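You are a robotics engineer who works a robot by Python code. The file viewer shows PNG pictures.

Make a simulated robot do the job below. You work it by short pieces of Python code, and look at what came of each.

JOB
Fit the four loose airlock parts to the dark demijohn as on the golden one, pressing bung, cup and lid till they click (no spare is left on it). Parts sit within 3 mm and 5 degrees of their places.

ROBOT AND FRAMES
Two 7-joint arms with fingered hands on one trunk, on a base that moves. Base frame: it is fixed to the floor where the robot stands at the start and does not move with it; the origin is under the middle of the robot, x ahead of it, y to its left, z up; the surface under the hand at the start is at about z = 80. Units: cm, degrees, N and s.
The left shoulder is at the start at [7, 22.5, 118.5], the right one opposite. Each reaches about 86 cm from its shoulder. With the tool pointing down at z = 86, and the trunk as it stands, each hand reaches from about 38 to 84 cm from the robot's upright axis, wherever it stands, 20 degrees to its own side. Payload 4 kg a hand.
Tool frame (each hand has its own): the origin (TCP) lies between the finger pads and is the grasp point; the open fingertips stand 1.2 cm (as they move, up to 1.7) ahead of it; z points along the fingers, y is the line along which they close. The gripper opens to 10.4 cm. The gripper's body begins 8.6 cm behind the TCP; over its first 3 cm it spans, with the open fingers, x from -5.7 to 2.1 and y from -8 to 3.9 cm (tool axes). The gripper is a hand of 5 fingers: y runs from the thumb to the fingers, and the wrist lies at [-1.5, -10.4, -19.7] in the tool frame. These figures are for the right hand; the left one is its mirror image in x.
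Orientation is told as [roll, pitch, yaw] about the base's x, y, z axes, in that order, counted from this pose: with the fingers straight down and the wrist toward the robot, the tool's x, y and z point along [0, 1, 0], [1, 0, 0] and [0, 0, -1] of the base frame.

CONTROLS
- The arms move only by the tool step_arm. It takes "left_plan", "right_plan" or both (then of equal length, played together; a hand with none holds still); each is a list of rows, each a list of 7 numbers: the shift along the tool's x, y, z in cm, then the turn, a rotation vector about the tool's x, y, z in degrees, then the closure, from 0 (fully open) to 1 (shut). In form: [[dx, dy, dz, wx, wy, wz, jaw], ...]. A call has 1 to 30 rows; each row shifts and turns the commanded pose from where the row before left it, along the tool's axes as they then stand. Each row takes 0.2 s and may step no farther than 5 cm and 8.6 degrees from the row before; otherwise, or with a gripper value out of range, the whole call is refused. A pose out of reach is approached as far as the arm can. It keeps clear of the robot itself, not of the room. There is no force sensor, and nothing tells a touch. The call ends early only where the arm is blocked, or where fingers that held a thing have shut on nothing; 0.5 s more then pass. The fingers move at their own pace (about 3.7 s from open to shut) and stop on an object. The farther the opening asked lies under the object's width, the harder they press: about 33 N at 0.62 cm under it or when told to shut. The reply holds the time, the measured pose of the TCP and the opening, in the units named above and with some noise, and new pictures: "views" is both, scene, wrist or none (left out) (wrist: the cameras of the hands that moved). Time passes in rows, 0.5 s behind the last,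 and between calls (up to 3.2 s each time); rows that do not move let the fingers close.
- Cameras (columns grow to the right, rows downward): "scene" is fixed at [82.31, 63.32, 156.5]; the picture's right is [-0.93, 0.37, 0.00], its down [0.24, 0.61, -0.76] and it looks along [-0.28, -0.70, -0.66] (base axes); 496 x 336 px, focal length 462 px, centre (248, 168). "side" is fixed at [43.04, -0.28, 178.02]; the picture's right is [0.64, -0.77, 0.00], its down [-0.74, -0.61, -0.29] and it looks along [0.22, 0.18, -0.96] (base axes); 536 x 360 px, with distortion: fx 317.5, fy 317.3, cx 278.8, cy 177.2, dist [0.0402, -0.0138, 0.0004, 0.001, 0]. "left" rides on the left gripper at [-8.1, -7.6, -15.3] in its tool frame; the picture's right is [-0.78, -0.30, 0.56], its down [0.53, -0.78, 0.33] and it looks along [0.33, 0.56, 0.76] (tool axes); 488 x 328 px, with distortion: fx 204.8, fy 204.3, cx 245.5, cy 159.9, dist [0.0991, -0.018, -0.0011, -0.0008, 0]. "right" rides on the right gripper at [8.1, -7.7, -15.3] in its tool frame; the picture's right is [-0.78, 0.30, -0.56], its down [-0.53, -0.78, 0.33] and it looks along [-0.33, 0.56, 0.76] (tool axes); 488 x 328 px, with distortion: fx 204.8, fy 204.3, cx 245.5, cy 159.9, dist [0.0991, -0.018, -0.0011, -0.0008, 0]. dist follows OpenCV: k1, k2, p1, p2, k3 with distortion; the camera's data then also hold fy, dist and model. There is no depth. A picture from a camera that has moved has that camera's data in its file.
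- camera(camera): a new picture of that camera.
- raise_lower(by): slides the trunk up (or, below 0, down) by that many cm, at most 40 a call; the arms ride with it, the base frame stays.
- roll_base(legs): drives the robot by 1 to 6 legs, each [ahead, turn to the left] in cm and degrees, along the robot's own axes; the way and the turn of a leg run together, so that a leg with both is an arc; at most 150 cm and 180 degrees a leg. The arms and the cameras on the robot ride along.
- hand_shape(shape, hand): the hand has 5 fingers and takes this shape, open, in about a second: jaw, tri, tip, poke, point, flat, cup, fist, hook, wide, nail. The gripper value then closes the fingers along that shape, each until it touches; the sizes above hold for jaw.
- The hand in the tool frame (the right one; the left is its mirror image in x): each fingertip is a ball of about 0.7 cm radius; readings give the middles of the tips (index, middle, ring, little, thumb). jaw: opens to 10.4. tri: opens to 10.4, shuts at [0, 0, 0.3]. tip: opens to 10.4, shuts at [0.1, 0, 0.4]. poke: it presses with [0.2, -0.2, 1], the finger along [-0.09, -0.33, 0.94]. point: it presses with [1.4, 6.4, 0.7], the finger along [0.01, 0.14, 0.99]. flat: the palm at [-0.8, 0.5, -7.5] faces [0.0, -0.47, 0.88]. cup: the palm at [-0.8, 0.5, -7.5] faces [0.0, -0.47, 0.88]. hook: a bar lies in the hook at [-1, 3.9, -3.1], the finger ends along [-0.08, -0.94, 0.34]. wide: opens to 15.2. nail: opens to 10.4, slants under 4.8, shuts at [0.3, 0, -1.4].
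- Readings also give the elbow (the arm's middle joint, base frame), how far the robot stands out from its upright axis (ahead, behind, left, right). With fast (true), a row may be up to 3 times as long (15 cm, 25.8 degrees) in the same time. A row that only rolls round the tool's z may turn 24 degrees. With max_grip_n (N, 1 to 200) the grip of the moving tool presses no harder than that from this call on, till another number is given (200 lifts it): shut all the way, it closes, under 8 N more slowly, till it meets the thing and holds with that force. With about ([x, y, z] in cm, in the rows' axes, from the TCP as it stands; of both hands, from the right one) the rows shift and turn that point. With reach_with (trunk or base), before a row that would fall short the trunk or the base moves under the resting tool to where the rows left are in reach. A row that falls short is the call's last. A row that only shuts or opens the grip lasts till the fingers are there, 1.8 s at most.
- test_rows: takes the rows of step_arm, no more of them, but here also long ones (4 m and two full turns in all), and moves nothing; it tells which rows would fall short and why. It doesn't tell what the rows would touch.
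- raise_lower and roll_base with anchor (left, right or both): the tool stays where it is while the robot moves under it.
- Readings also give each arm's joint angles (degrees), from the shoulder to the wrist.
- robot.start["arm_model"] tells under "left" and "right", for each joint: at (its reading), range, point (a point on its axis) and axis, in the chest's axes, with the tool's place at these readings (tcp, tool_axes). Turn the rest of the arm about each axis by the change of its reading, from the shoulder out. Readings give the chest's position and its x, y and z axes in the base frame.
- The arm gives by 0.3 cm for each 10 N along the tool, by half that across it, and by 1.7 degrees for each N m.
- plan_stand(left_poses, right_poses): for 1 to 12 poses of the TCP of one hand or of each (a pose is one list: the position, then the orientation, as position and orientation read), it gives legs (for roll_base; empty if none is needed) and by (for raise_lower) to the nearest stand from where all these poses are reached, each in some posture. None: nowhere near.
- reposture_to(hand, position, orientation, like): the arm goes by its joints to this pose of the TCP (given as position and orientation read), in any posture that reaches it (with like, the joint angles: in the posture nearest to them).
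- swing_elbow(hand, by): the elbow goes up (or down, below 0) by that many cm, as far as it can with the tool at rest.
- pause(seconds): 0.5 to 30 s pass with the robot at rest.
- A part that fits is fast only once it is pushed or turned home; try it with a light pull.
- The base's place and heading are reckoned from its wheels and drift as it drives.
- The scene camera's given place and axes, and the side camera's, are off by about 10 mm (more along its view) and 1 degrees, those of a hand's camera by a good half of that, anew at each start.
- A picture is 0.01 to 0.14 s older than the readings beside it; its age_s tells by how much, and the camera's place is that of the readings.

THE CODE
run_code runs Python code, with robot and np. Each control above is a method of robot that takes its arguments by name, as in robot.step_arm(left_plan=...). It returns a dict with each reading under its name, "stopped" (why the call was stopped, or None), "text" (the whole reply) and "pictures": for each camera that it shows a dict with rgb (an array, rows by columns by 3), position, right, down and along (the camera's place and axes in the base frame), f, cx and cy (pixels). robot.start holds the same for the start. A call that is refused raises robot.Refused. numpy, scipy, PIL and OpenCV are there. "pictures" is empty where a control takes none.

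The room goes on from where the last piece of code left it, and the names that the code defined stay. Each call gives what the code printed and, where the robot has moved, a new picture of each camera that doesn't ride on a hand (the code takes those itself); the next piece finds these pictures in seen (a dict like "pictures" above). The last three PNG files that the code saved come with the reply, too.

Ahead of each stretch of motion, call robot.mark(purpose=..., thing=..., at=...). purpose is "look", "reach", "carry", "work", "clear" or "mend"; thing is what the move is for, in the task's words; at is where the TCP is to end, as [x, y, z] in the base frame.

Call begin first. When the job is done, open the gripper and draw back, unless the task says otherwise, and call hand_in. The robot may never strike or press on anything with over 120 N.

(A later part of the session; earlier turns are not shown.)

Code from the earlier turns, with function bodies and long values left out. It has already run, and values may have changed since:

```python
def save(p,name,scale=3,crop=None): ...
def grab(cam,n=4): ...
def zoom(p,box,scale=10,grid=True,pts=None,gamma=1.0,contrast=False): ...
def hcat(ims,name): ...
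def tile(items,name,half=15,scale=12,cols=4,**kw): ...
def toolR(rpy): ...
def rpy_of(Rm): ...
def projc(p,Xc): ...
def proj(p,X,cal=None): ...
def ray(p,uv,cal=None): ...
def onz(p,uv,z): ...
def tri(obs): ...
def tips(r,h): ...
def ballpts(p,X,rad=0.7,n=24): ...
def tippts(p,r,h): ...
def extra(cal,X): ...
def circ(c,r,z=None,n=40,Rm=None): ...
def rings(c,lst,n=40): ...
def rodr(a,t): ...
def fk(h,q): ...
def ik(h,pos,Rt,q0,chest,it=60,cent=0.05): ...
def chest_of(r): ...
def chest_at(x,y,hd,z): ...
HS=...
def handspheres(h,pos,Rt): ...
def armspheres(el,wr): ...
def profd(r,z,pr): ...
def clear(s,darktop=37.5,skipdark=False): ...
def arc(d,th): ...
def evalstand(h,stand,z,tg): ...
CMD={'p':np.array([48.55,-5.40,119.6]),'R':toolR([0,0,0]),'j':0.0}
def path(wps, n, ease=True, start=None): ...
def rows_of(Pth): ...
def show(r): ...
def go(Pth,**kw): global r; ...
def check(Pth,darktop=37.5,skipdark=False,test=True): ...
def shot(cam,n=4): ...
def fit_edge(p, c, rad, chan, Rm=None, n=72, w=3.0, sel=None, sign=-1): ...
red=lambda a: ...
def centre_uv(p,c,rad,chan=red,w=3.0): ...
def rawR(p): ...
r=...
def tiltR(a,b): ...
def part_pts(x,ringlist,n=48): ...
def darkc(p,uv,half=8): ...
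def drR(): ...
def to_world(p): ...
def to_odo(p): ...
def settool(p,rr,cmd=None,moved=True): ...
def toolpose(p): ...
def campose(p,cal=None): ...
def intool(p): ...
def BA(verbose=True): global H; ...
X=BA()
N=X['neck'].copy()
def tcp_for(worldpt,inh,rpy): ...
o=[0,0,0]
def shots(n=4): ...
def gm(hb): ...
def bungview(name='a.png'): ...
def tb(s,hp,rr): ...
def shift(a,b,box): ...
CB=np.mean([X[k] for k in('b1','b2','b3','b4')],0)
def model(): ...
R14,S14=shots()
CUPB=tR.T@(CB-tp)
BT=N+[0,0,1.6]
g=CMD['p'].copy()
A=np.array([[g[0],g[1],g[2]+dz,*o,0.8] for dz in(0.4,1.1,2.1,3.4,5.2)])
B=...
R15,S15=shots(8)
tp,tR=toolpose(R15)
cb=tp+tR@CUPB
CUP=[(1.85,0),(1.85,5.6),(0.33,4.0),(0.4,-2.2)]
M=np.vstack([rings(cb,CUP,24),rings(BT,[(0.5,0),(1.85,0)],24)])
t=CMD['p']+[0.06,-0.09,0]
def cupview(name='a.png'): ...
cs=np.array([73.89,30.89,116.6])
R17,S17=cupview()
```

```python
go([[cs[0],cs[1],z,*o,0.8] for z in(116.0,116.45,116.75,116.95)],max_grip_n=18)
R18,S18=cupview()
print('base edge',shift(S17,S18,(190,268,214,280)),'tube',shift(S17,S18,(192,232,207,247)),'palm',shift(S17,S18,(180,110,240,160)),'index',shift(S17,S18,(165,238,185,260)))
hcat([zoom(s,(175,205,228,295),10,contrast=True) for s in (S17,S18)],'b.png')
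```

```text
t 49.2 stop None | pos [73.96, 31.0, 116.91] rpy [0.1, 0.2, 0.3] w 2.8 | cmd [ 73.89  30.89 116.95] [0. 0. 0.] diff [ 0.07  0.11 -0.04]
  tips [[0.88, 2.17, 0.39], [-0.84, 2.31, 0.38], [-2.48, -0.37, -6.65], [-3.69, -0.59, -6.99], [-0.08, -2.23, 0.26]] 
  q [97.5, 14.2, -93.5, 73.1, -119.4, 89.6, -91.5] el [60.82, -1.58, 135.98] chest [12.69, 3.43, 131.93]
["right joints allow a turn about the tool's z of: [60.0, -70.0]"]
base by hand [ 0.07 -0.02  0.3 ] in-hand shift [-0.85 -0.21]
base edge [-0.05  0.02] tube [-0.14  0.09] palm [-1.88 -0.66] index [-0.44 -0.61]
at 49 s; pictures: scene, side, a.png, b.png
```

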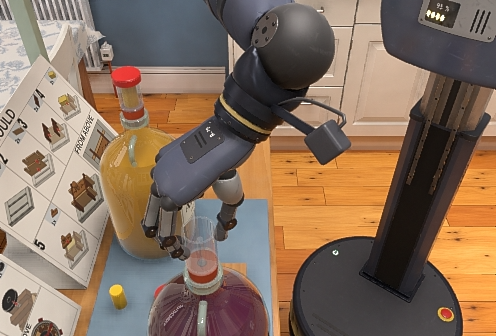

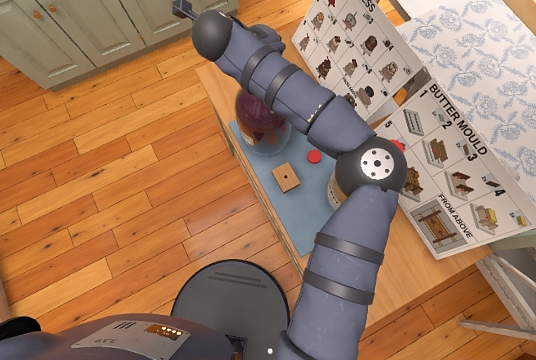

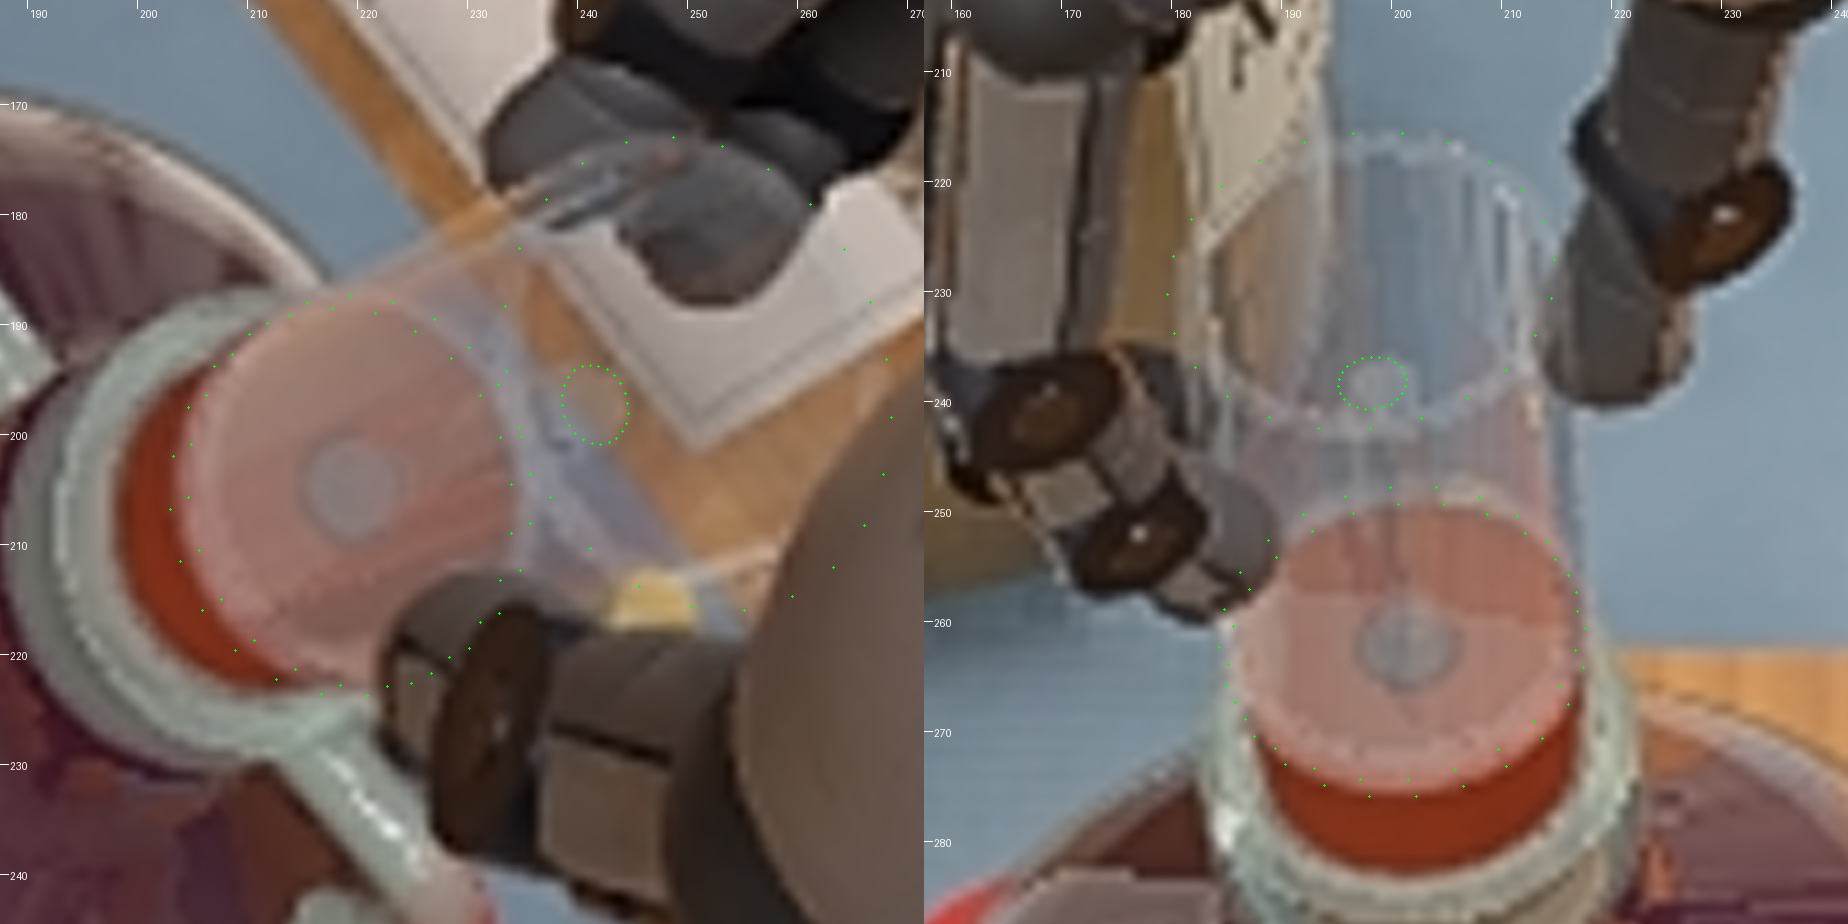

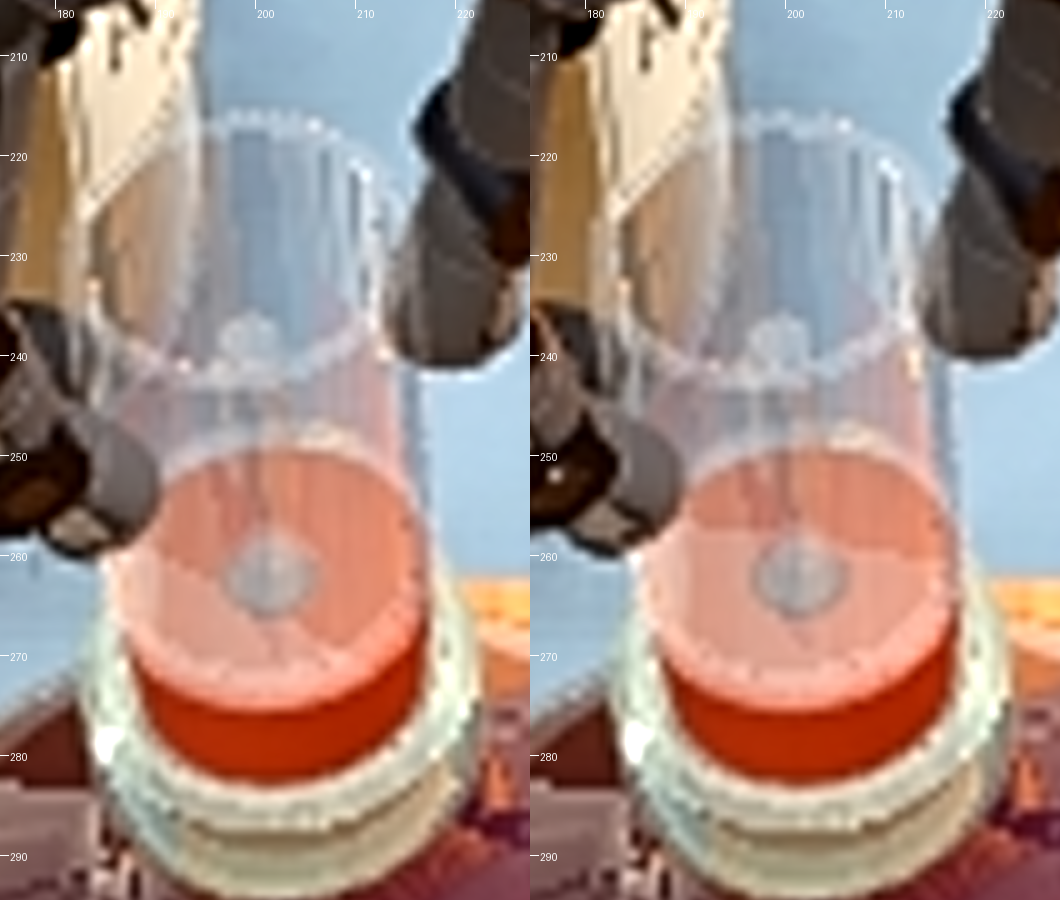

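```python
go([[cs[0],cs[1],117.1,*o,0.8]])
R19,S19=cupview()
print('base edge',shift(S17,S19,(190,268,214,280)),'tube',shift(S17,S19,(192,232,207,247)),'palm',shift(S18,S19,(180,110,240,160)))
HS[12:16]=[[0.8,4.2,-3.5,1.2],[-1.2,4.9,-3.5,1.2],[-3,2.8,-4.3,1.3],[-4.6,2.0,-5,1.2]]
ob=[0,0,-40]
BELL=X['bell'].copy()
hv=tcp_for(BELL+[0,0,4.0],np.array([-0.05,0.15,0]),ob);print(hv)
p0=CMD['p'].copy()
P1=np.vstack([[[*p0,*o,0.5]],path([(p0+[0,0,4.0],o,0.5),([77,25,122],[0,0,-12],0.5),([83,14.5,113],[0,0,-36],0.52),([hv[0],hv[1],101],ob,0.54),(hv,ob,0.54)],20,start=dict(p=p0,R=toolR(o),j=0.5))])
check(P1,darktop=37)
```

```text
t 49.7 stop None | pos [73.99, 30.98, 116.95] rpy [0.1, 0.3, 0.3] w 2.76 | cmd [ 73.89  30.89 117.1 ] [0. 0. 0.] diff [ 0.1   0.09 -0.15]
  tips [[0.88, 2.17, 0.39], [-0.84, 2.31, 0.38], [-2.48, -0.37, -6.65], [-3.69, -0.59, -6.99], [0.15, -2.23, 0.28]] 
  q [97.6, 14.2, -93.5, 73.0, -119.3, 89.6, -91.6] el [60.83, -1.82, 136.28] chest [12.71, 3.43, 131.94]
["right joints allow a turn about the tool's z of: [60.0, -70.0]"]
base by hand [ 0.08 -0.03  0.38] in-hand shift [-1.07 -0.  ]
base edge [-0.06  0.  ] tube [-0.05  0.06] palm [-0.34 -0.41]
[85.23 11.59 89.67]
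0 [ 73.89  30.89 117.1    0.     0.     0.     0.5 ] e0.0 m26 j6 {'neck': (1.9, 12), 'glid': (17.1, 25), 'card': (30.4, 13)}
1 [ 73.89  30.89 118.7    0.     0.     0.     0.5 ] e0.0 m26 j6 {'neck': (3.3, 12), 'glid': (18.3, 25), 'card': (30.9, 13)}
2 [ 73.89  30.89 120.55   0.     0.     0.     0.5 ] e0.0 m26 j6 {'neck': (5.0, 12), 'glid': (19.7, 25), 'card': (31.4, 13)}
3 [ 73.98  30.71 121.31   0.     0.    -0.35   0.5 ] e0.0 m26 j6 {'neck': (5.7, 12), 'glid': (20.4, 25), 'card': (31.5, 13)}
4 [ 74.76  29.22 121.69   0.     0.    -3.33   0.5 ] e0.0 m25 j6 {'neck': (6.4, 9), 'glid': (20.9, 25), 'card': (30.3, 13)}
5 [ 76.08  26.71 121.94   0.     0.    -8.42   0.5 ] e0.0 m24 j6 {'neck': (6.7, 9), 'glid': (21.1, 24), 'card': (28.2, 13)}
6 [ 77.32  24.42 121.96   0.     0.   -13.26   0.5 ] e0.0 m23 j6 {'neck': (7.1, 9), 'glid': (20.6, 15), 'card': (26.2, 13)}
7 [ 78.5   22.26 121.29   0.     0.   -18.22   0.5 ] e0.0 m22 j6 {'neck': (7.3, 9), 'glid': (18.5, 15), 'card': (24.2, 13)}
8 [ 79.74  20.   119.85   0.     0.   -23.65   0.51] e0.0 m21 j6 {'neck': (7.6, 9), 'glid': (16.0, 15), 'card': (21.8, 13)}
9 [ 80.96  17.82 117.8    0.     0.   -28.9    0.51] e0.0 m21 j6 {'neck': (8.3, 9), 'glid': (13.6, 15), 'card': (19.4, 13)}
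10 [ 82.08  15.92 115.4    0.     0.   -33.27   0.52] e0.0 m22 j6 {'neck': (9.4, 8), 'glid': (11.7, 15), 'card': (17.1, 13)}
11 [ 83.01  14.48 112.96   0.     0.   -36.03   0.52] e0.0 m23 j6 {'neck': (10.1, 8), 'glid': (10.5, 15), 'card': (15.1, 13)}
12 [ 83.86  13.32 110.1    0.     0.   -37.71   0.53] e0.0 m25 j6 {'neck': (9.6, 10), 'glid': (8.1, 15), 'card': (13.1, 13)}
13 [ 84.63  12.33 106.68   0.     0.   -39.04   0.53] e0.0 m28 j6 {'neck': (8.8, 10), 'glid': (6.0, 15), 'card': (11.0, 13)}
14 [ 85.12  11.72 103.23   0.     0.   -39.83   0.54] e0.0 m30 j6 {'neck': (8.6, 10), 'glid': (4.9, 15), 'card': (9.3, 13)}
15 [ 85.23  11.59 100.13   0.     0.   -40.     0.54] e0.0 m33 j6 {'neck': (8.1, 0), 'glid': (4.8, 5), 'card': (8.3, 13)}
16 [ 85.23  11.59  97.33   0.     0.   -40.     0.54] e0.0 m34 j3 {'neck': (7.7, 0), 'glid': (3.8, 21), 'card': (7.4, 13)}
17 [ 85.23  11.59  94.82   0.     0.   -40.     0.54] e0.0 m34 j3 {'neck': (6.1, 0), 'glid': (3.1, 22), 'card': (6.7, 13)}
18 [ 85.23  11.59  92.67   0.     0.   -40.     0.54] e0.0 m34 j3 {'neck': (5.0, 0), 'glid': (2.7, 22), 'card': (6.0, 13)}
19 [ 85.23  11.59  90.93   0.     0.   -40.     0.54] e0.0 m35 j3 {'neck': (4.4, 0), 'glid': (2.8, 22), 'card': (5.5, 13)}
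20 [ 85.23  11.59  89.67   0.     0.   -40.     0.54] e0.0 m35 j3 {'neck': (4.0, 0), 'glid': (3.0, 22), 'card': (5.1, 13)}
max step 3.636689979807968 5.425389579145232
every row is in reach
right fingertips at the last pose, as now bent (base frame): [[87.5, 10.8, 89.3], [86.5, 9.4, 89.3], [83.3, 9.9, 96.3], [82.4, 9.1, 96.7], [83.6, 13.0, 89.4]]
at 50 s; pictures: scene, side, a.png
```

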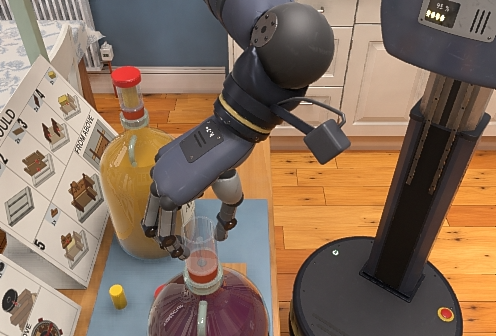

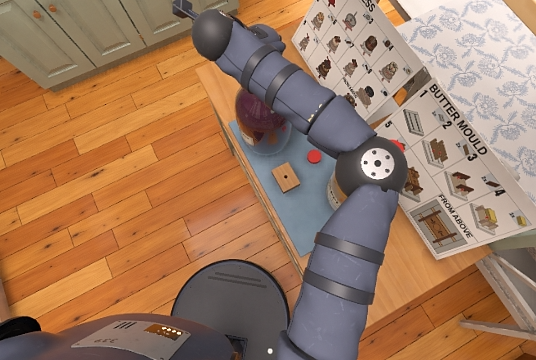

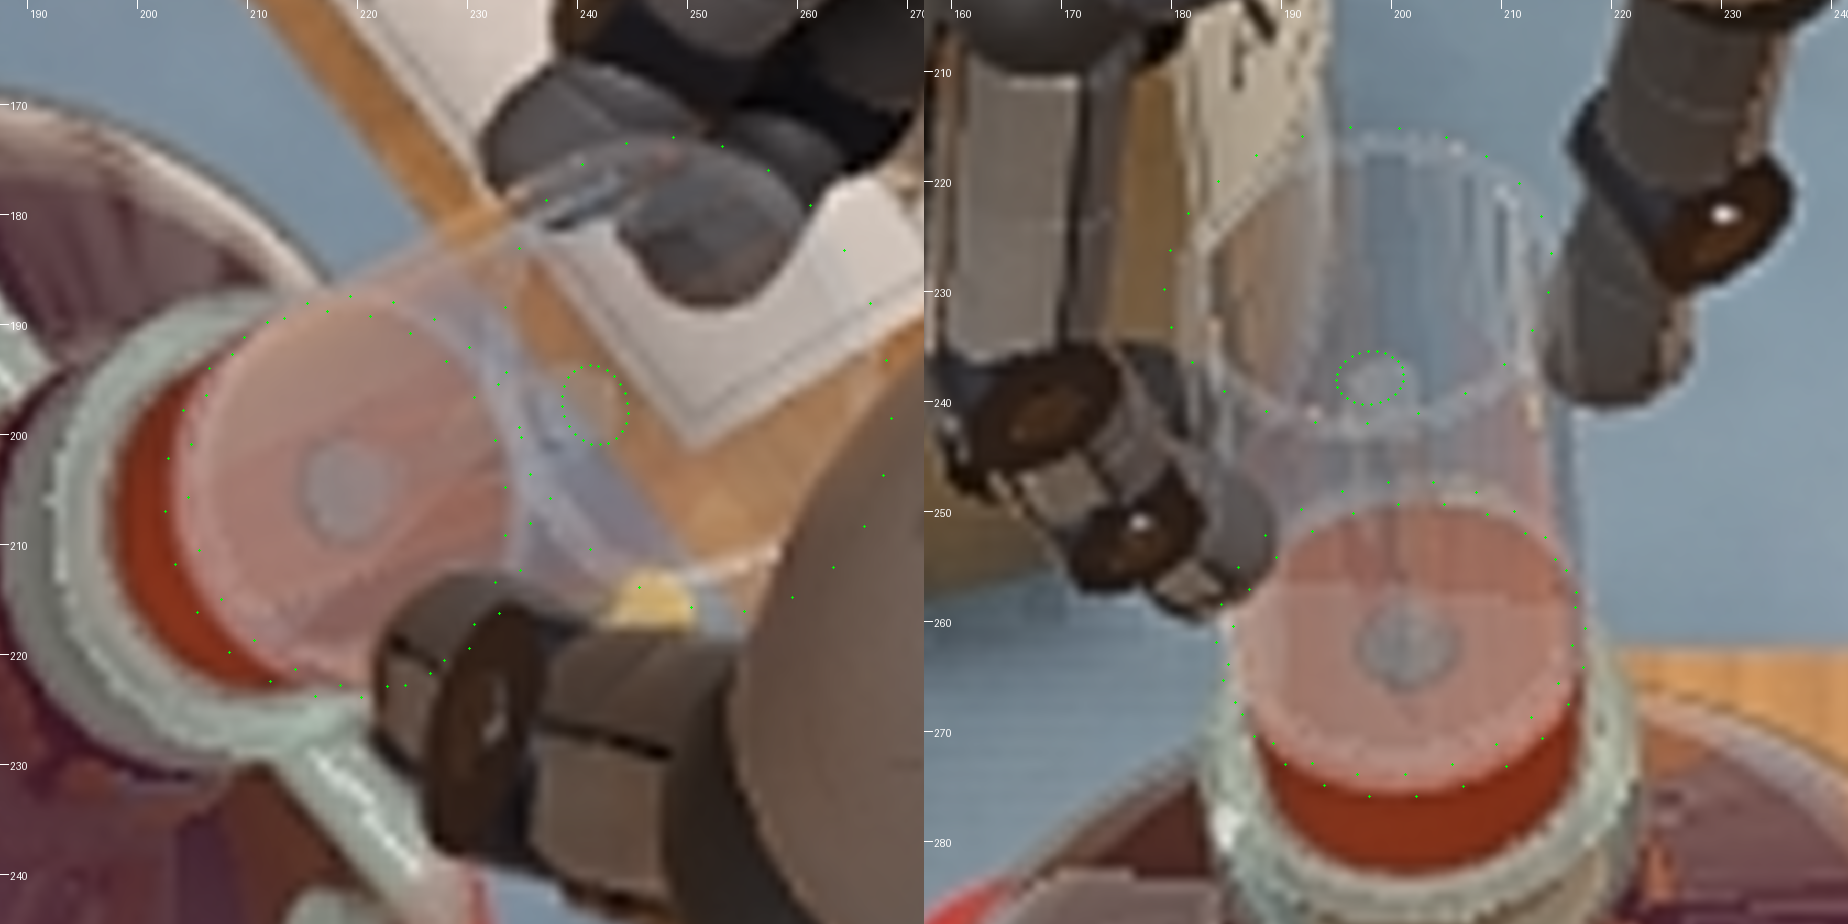

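```python
ch=chest_at(12.55,3.42,30.25,132.0)
def sim(q,W,cent,darktop=37):
    out=[]
    for w in W:
        q,e,pts=ik('right',w[:3],toolR(w[3:6]),q,ch,it=16,cent=cent);out.append((q,e,pts))
    return out
q0=[94.5,14.2,-96.4,73.9,-121.2,86.4,-88.4]
W=path([([73.78,30.92,116],o,0),([69.5,23,116],o,0),([65.5,16.2,107],o,0),([65.51,15.87,93.02],o,0)],16,start=dict(p=np.array([73.78,30.92,112.77]),R=toolR(o),j=0))
for c in(0,0.02,0.05):
    q,e,pts=sim(q0,W,c)[-1];print(c,q,pts[3])
W=np.vstack([P1,[[hv[0],hv[1],z,*ob,0.5] for z in(88,86.5,85.4)]])
for c in(0,0.02,0.05):
    s_=sim(r['right_joint angles'],W,c)
    for i in(14,16,18,20,23):
        q,e,pts=s_[i];print(c,i,'e%.2f'%e,q,pts[3],clear(armspheres(pts[3],pts[5]),37))
# clearance over the whole elbow circle
for z in(95,90,85.4):
    wr=np.array([hv[0],hv[1],z])+toolR(ob)@[-1.5,-10.4,-19.7];sh=ch[0]+ch[1]@[7,-22.5,0];d=np.linalg.norm(wr-sh);u=(wr-sh)/d;a=(33.06**2-31.0**2+d*d)/(2*d);rr=np.sqrt(33.06**2-a*a)
    e1=np.array([0,0,1.])-u*u[2];e1/=np.linalg.norm(e1);e2=np.cross(u,e1)
    print(z,round(d,1),[(an,round(el[2]),clear(armspheres(el,wr))['glid'][0]) for an in range(0,181,20) for el in [sh+a*u+rr*(np.cos(np.radians(an))*e1+np.sin(np.radians(an))*e2)]])
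```

```text
0 [  77.32   33.99 -110.03  106.46 -144.19   82.68  -62.27] [ 62.24 -13.22 125.11]
0.02 [  81.99   32.33 -116.03  106.46 -141.64   79.97  -58.64] [ 62.61 -12.12 127.13]
0.05 [  82.97   31.91 -117.3   106.46 -141.1    79.36  -57.86] [ 62.67 -11.86 127.56]
0 14 e0.00 [  85.58   29.29  -99.34   66.54 -123.99   90.59  -68.82] [ 62.78 -10.05 129.4 ] {'neck': (11.9, 0), 'glid': (5.4, 3), 'card': (26.5, 0)}
0 16 e0.00 [  80.14   27.06 -100.84   61.66 -126.14   85.08  -67.01] [ 62.32  -8.98 126.46] {'neck': (10.2, 0), 'glid': (2.9, 4), 'card': (24.8, 0)}
0 18 e0.00 [  75.7    24.3  -101.84   55.92 -127.61   80.33  -66.26] [ 61.62  -7.68 123.99] {'neck': (7.6, 0), 'glid': (2.4, 4), 'card': (23.6, 0)}
0 20 e0.00 [  72.76   21.99 -102.35   51.04 -128.36   77.01  -66.25] [ 60.97  -6.61 122.32] {'neck': (6.4, 0), 'glid': (3.0, 4), 'card': (22.9, 0)}
0 23 e0.00 [  68.32   17.59 -102.81   41.7  -128.98   71.63  -67.28] [ 59.59  -4.6  119.76] {'neck': (5.6, 0), 'glid': (3.6, 2), 'card': (21.9, 0)}
0.02 14 e0.00 [  91.03   28.05 -109.82   66.54 -116.4    86.06  -66.19] [ 62.83  -9.36 131.88] {'neck': (11.9, 0), 'glid': (6.5, 3), 'card': (26.6, 0)}
0.02 16 e0.00 [  85.05   25.8  -111.03   61.66 -118.63   80.98  -64.39] [ 62.52  -8.18 128.67] {'neck': (10.4, 0), 'glid': (3.7, 3), 'card': (24.9, 0)}
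0.02 18 e0.00 [  79.97   23.13 -111.55   55.92 -120.24   76.74  -63.79] [ 61.91  -6.88 125.88] {'neck': (7.7, 0), 'glid': (2.8, 4), 'card': (23.7, 0)}
0.02 20 e0.00 [  76.47   20.94 -111.55   51.05 -121.18   73.86  -63.99] [ 61.28  -5.86 123.93] {'neck': (6.4, 0), 'glid': (3.1, 4), 'card': (23.0, 0)}
0.02 23 e0.00 [  71.11   16.77 -111.23   41.7  -122.06   69.22  -65.45] [ 59.88  -4.   120.93] {'neck': (5.6, 0), 'glid': (3.8, 2), 'card': (22.0, 0)}
0.05 14 e0.00 [  92.82   27.42 -113.36   66.54 -113.82   84.43  -65.42] [ 62.79  -9.05 132.7 ] {'neck': (11.9, 0), 'glid': (6.9, 3), 'card': (26.7, 0)}
0.05 16 e0.00 [  86.05   25.44 -113.16   61.66 -117.04   80.06  -63.9 ] [ 62.54  -7.98 129.13] {'neck': (10.4, 0), 'glid': (3.9, 3), 'card': (24.9, 0)}
0.05 18 e0.00 [  80.38   22.98 -112.52   55.92 -119.5    76.36  -63.57] [ 61.93  -6.79 126.07] {'neck': (7.7, 0), 'glid': (2.8, 4), 'card': (23.7, 0)}
0.05 20 e0.00 [  76.52   20.92 -111.69   51.05 -121.07   73.81  -63.96] [ 61.28  -5.85 123.96] {'neck': (6.4, 0), 'glid': (3.1, 4), 'card': (23.0, 0)}
0.05 23 e0.00 [  70.92   16.84 -110.64   41.7  -122.55   69.39  -65.57] [ 59.86  -4.04 120.85] {'neck': (5.6, 0), 'glid': (3.8, 2), 'card': (22.0, 0)}
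95 57.7 [(0, 136, 10.5), (20, 135, 8.7), (40, 133, 6.3), (60, 130, 4.2), (80, 125, 2.4), (100, 121, 2.4), (120, 116, 3.6), (140, 113, 5.2), (160, 111, 6.4), (180, 110, 7.8)]
90 59.4 [(0, 132, 8.4), (20, 131, 7.5), (40, 129, 5.3), (60, 126, 3.5), (80, 122, 2.9), (100, 118, 3.3), (120, 115, 3.8), (140, 112, 4.4), (160, 110, 5.5), (180, 109, 6.6)]
85.4 61.2 [(0, 127, 7.0), (20, 126, 6.2), (40, 125, 5.2), (60, 122, 4.2), (80, 120, 3.6), (100, 117, 3.4), (120, 114, 3.5), (140, 112, 3.8), (160, 110, 4.6), (180, 110, 5.5)]
at 50 s; pictures: none, as the robot has not moved
```

```python
ob=[0,0,-42]
hv=tcp_for(BELL+[0,0,4.0],np.array([-0.1,0.15,0]),ob)
robot.mark(purpose='reach',thing='yellow bell (inner airlock part)',at=[float(hv[0]),float(hv[1]),85.5])
P1=np.vstack([[[p0[0],p0[1],p0[2],*o,0.5]],path([(p0+[0,0,4.0],o,0.5),([77,25,122],[0,0,-12],0.5),([83,14.5,113],[0,0,-38],0.52),([hv[0],hv[1],101],ob,0.54),(hv,ob,0.54)],20,start=dict(p=p0,R=toolR(o),j=0.5))])
go(P1)
R20,S20=shots();D20=shot('side')
def model(): return np.vstack([rings(X['bell'],[(1.2,0),(1.2,-4.4)]),rings(X['lid'],[(2.15,0),(2.15,-1.2)]),np.array([X[k] for k in X if k[0] in 'mb' and len(k)==2])])
hcat([zoom(R20,(0,0,488,328),3,pts=proj(R20,model()))],'a.png')
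tile([(R20,220,203,proj(R20,model())),(S20,118,280,np.vstack([proj(S20,model()),tb(S20,R20,r)]))],'b.png',half=42,scale=10)
```

```text
t 55.3 stop None | pos [85.2, 11.52, 89.75] rpy [-0.2, 0.1, -41.7] w 4.89 | cmd [85.27 11.63 89.67] [  0.   0. -42.] diff [-0.07 -0.11  0.08]
  tips [[0.9, 3.12, 0.41], [-0.9, 3.06, 0.24], [-2.45, -0.7, -5.67], [-3.62, -0.82, -6.25], [0.03, -3.25, 0.32]] 
  q [73.1, 21.0, -103.2, 49.6, -126.8, 77.5, -65.5] el [61.17, -6.42, 122.72] chest [12.57, 3.29, 132.03]
["right joints allow a turn about the tool's z of: [20.0, -80.0]"]
at 55 s; pictures: scene, side, a.png, b.png
```

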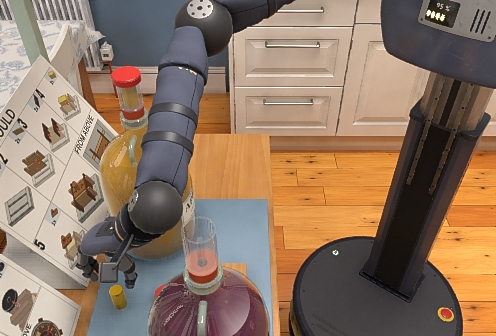

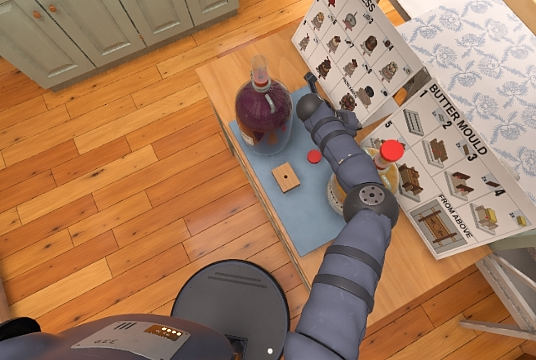

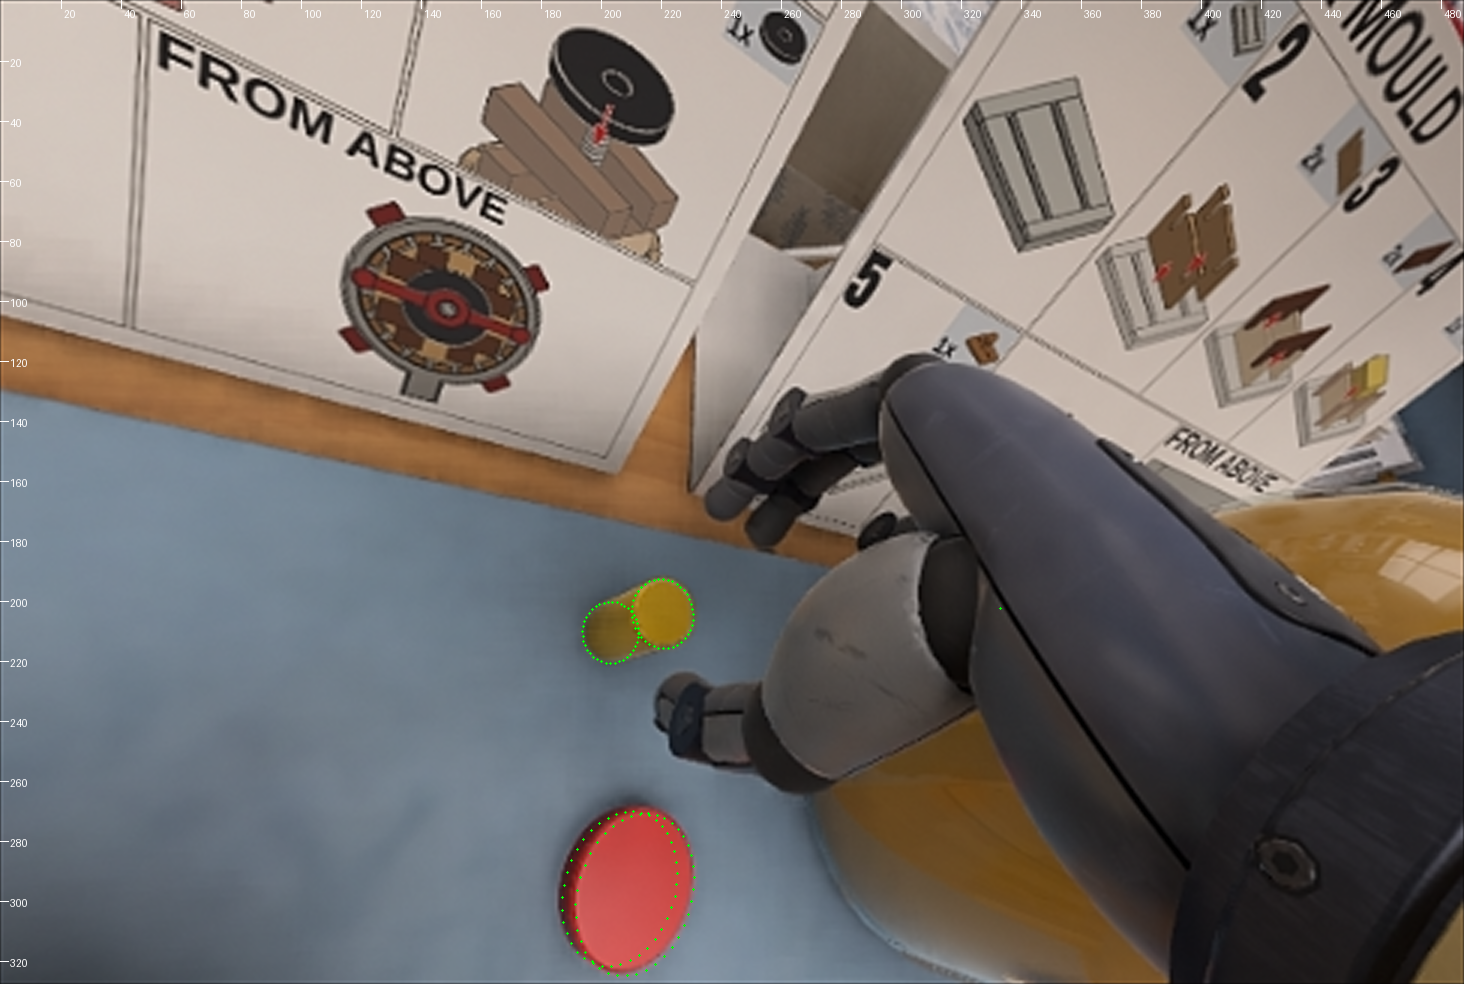

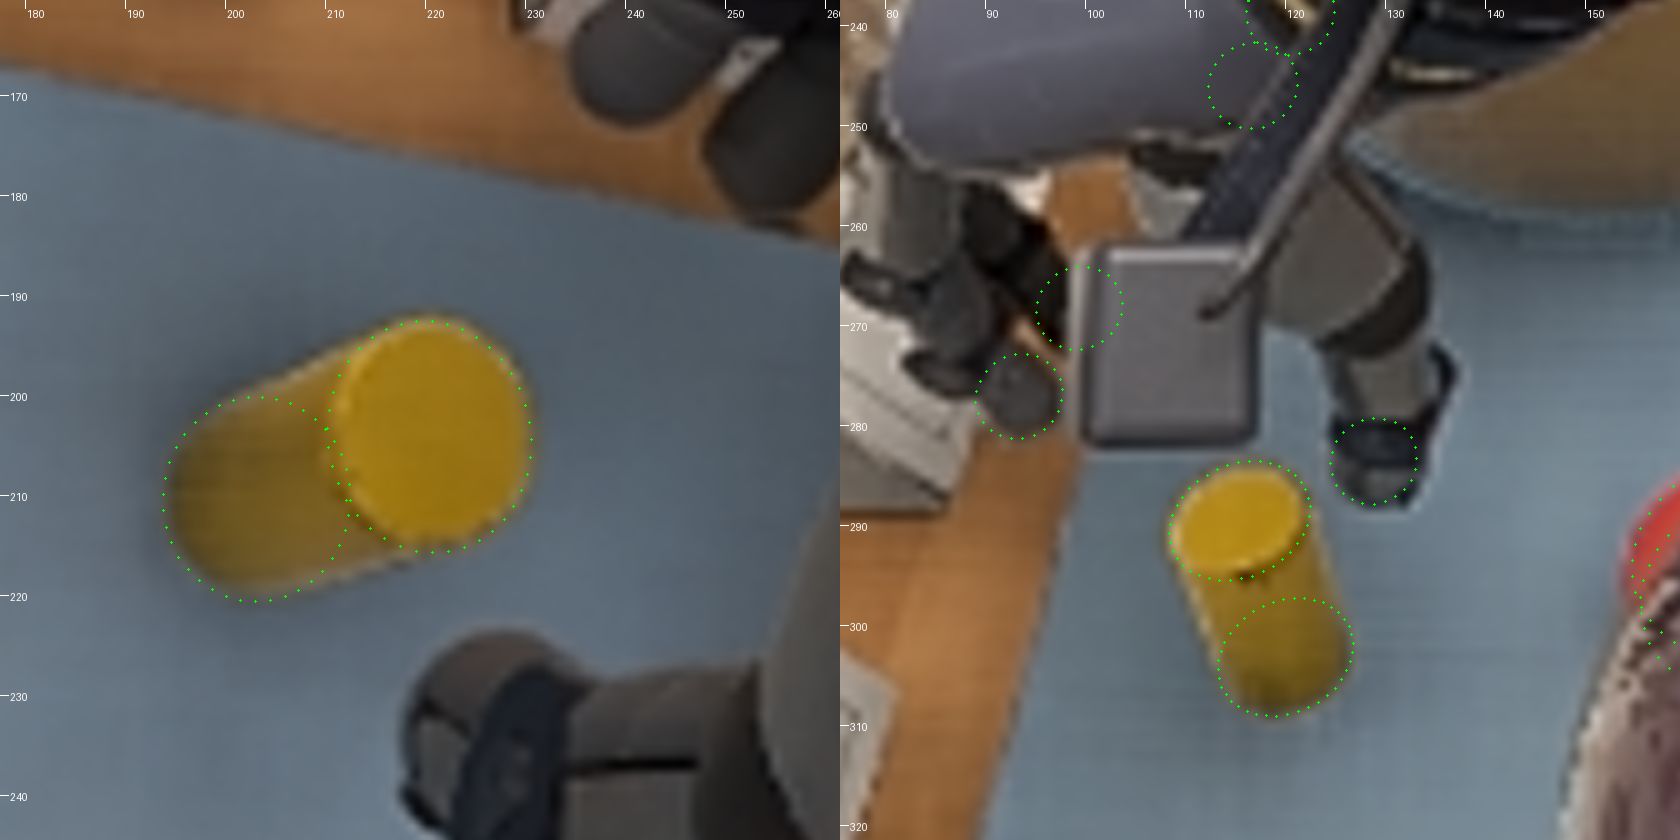

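```python
g=[85.27,11.63,85.38]
go(np.vstack([path([(g,ob,0.6)],5),[[*g,*ob,0.64],[*g,*ob,0.95],[*g,*ob,0.95],[*g,*ob,0.95]]]),max_grip_n=8)
R21,S21=shots()
tile([(R21,235,198,proj(R21,model())),(S21,118,290,np.vstack([proj(S21,model())]))],'b.png',half=32,scale=13)
```

```text
t 58.5 stop None | pos [85.32, 11.6, 85.28] rpy [-0.2, 0.1, -41.7] w 1.86 | cmd [85.27 11.63 85.38] [  0.   0. -42.] diff [ 0.05 -0.03 -0.1 ]
  tips [[0.95, 1.46, 0.43], [-0.75, 1.5, 0.43], [-2.45, -0.69, -6.18], [-3.6, -0.85, -6.8], [0.12, -1.63, 0.19]] 
  q [68.6, 16.2, -103.6, 39.5, -127.2, 72.0, -66.9] el [59.61, -4.16, 119.82] chest [12.59, 3.31, 132.03]
["right joints allow a turn about the tool's z of: [10.0, -80.0]"]
at 59 s; pictures: scene, side, b.png
```

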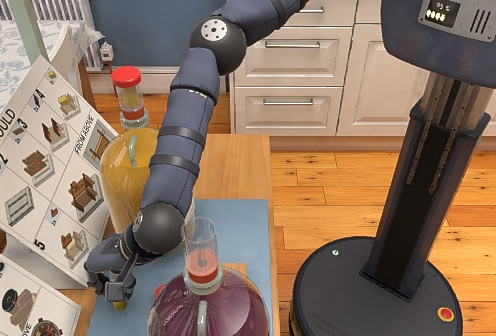

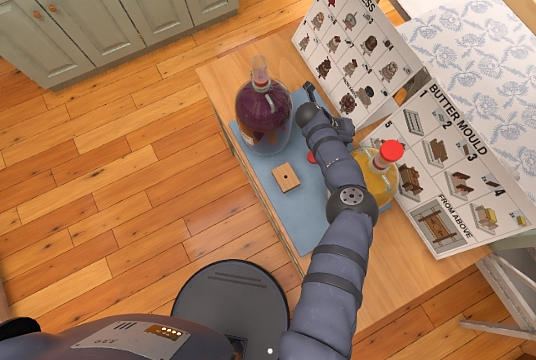

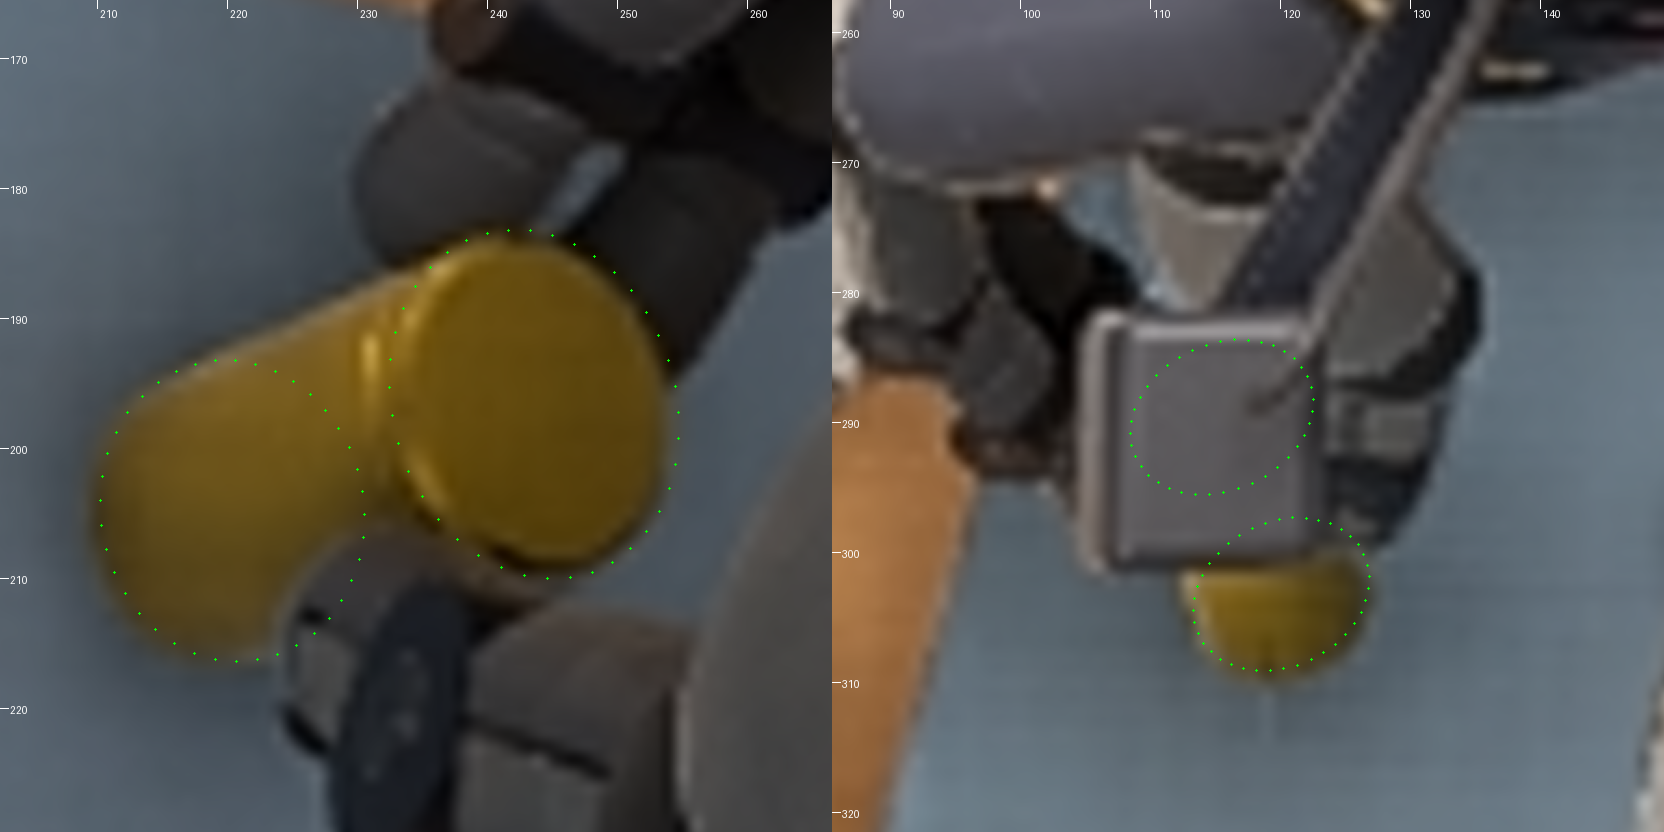

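```python
BH=np.array([0.03,0.1,-0.3])
t=tcp_for(BT+[0,0,5.8+0.6+4.4],BH,o);print(t)
robot.mark(purpose='carry',thing='yellow bell (inner airlock part)',at=[float(t[0]),float(t[1]),119.9])
g=CMD['p'].copy()
P2=path([([g[0],g[1],101],ob,0.95),([83.3,14,114],[0,0,-38],0.95),([78,23.5,123.3],[0,0,-14],0.95),([74.8,29.4,124.2],[0,0,-2],0.95),(t,o,0.95)],22)
rw=np.array(rows_of(P2));print(np.linalg.norm(rw[:,:3],axis=1).max(),np.linalg.norm(rw[:,3:6],axis=1).max())
go(P2)
R22,S22=shots(6);D22=shot('side')
tp,tR=toolpose(R22);bt=tp+tR@BH;print(bt-BT,'in hand',shift(R21,R22,(228,185,256,212)))
M=np.vstack([rings(bt,[(1.2,0),(1.2,-4.4)],24),rings(BT,[(1.85,0),(1.85,5.8),(0.33,4.2)],24)])
tile([(R22,222,203,proj(R22,M)),(S22,*proj(S22,BT+[0,0,6]),proj(S22,M))],'a.png',half=48,scale=10)
```

```text
[ 73.93  30.77 122.94]
3.5976855481670875 5.228911897685283
t 63.5 stop None | pos [73.73, 30.7, 122.89] rpy [0.0, -0.1, -0.1] w 1.71 | cmd [ 73.93  30.77 122.94] [ 0.  0. -0.] diff [-0.2  -0.07 -0.05]
  tips [[0.95, 1.46, 0.43], [-0.75, 1.5, 0.43], [-2.53, -0.52, -6.48], [-3.65, -0.58, -7.03], [0.01, -1.6, 0.25]] 
  q [103.6, 13.3, -92.7, 70.5, -114.7, 92.4, -94.8] el [60.34, -1.78, 139.46] chest [12.58, 3.31, 132.03]
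["right joints allow a turn about the tool's z of: [50.0, -60.0]"]
[-0.09  0.   10.74] in hand [0.48 0.25]
at 63 s; pictures: scene, side, a.png
```

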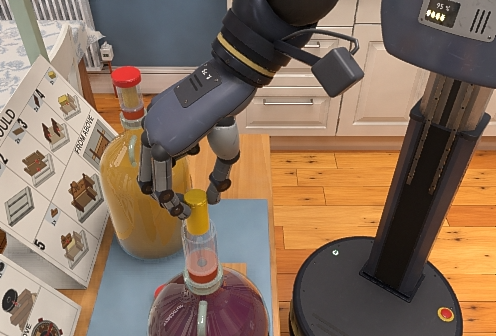

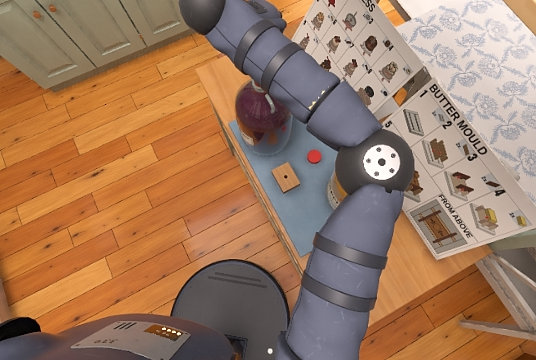

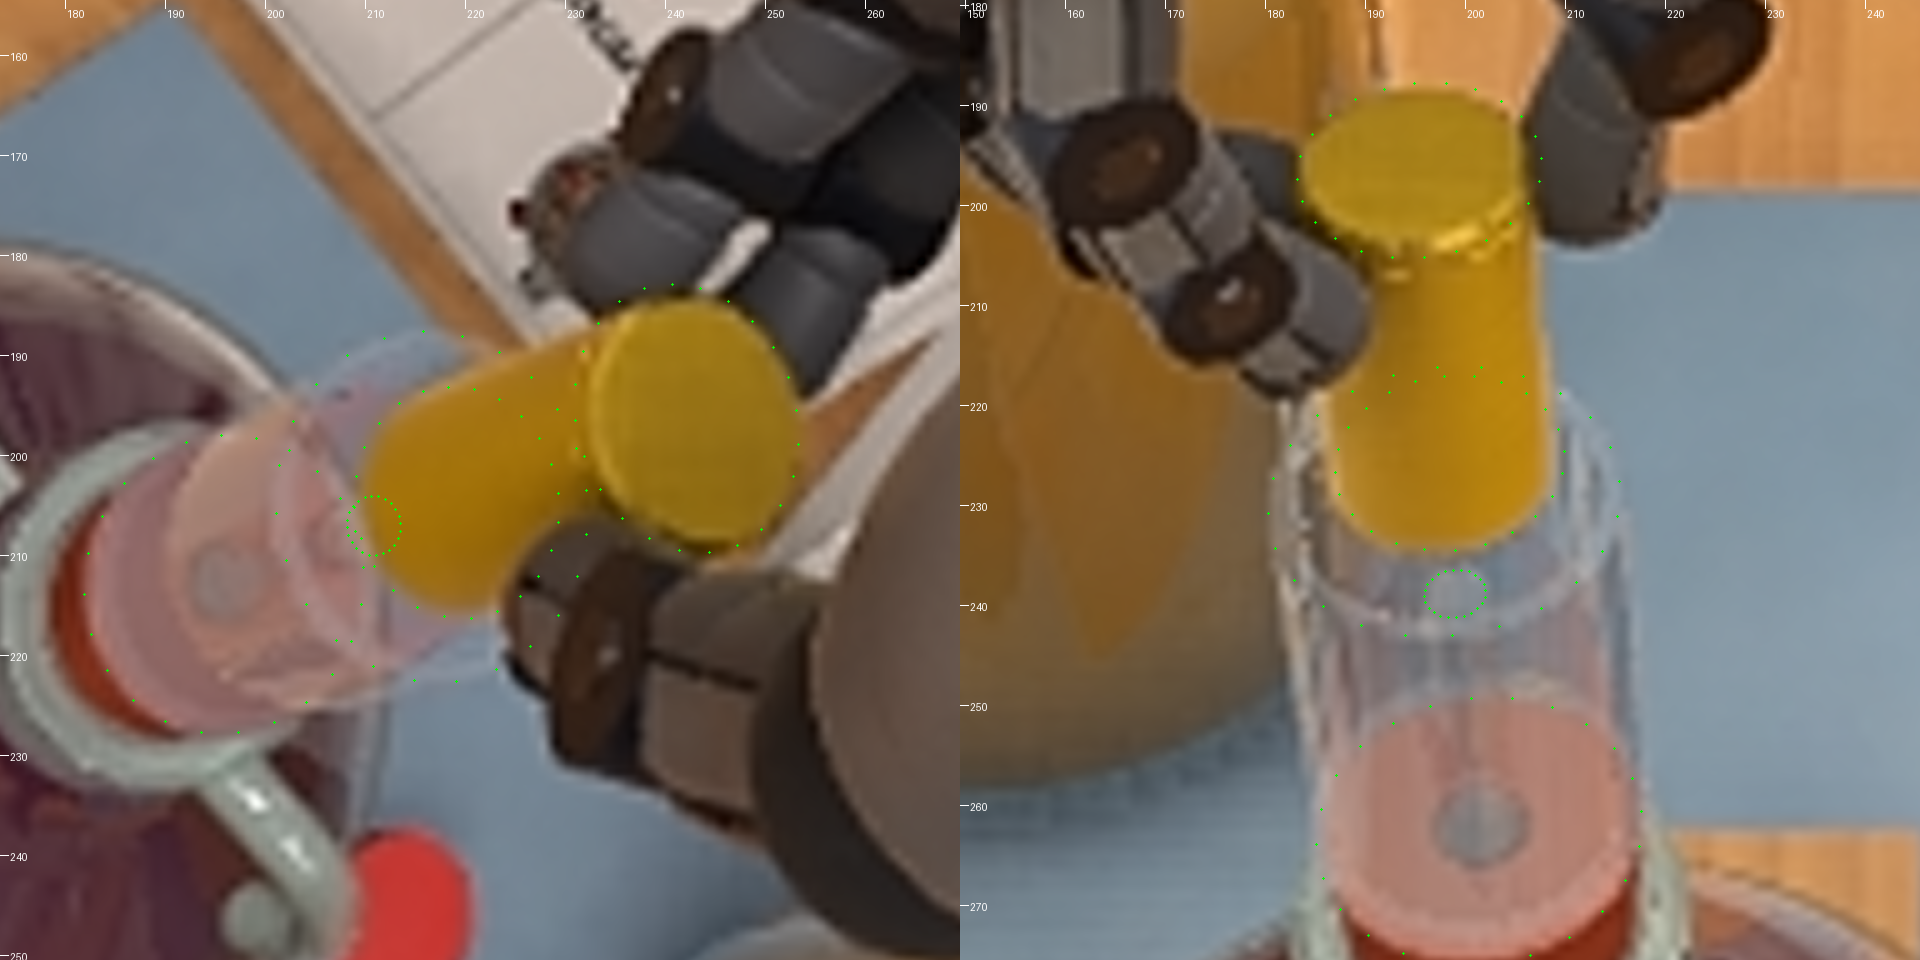

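```python
t=np.array([73.93,30.8,119.8])
go(path([(t,o,0.95)],7))
R23,S23=shots(6)
tp,tR=toolpose(R23);bt=tp+tR@BH;print(bt-BT,'in hand',shift(R22,R23,(228,185,256,212)))
M=np.vstack([rings([*BT[:2],bt[2]],[(1.2,0),(1.2,-4.4)],24),rings(BT,[(1.85,0),(1.85,5.8)],24)])
tile([(R23,226,203,proj(R23,M)),(S23,*proj(S23,BT+[0,0,4.5]),proj(S23,M))],'a.png',half=42,scale=11)
```

```text
t 65.3 stop None | pos [73.92, 30.67, 119.76] rpy [0.0, -0.1, -0.1] w 1.74 | cmd [ 73.93  30.8  119.8 ] [0. 0. 0.] diff [-0.01 -0.13 -0.04]
  tips [[0.95, 1.46, 0.43], [-0.84, 1.43, 0.41], [-2.53, -0.47, -6.62], [-3.74, -0.42, -7.14], [0.01, -1.6, 0.25]] 
  q [100.3, 14.1, -92.8, 72.3, -117.5, 91.2, -92.8] el [60.56, -1.64, 137.83] chest [12.58, 3.32, 132.07]
["right joints allow a turn about the tool's z of: [50.0, -60.0]"]
[ 0.02 -0.05  7.64] in hand [0.06 0.05]
at 65 s; pictures: scene, side, a.png
```

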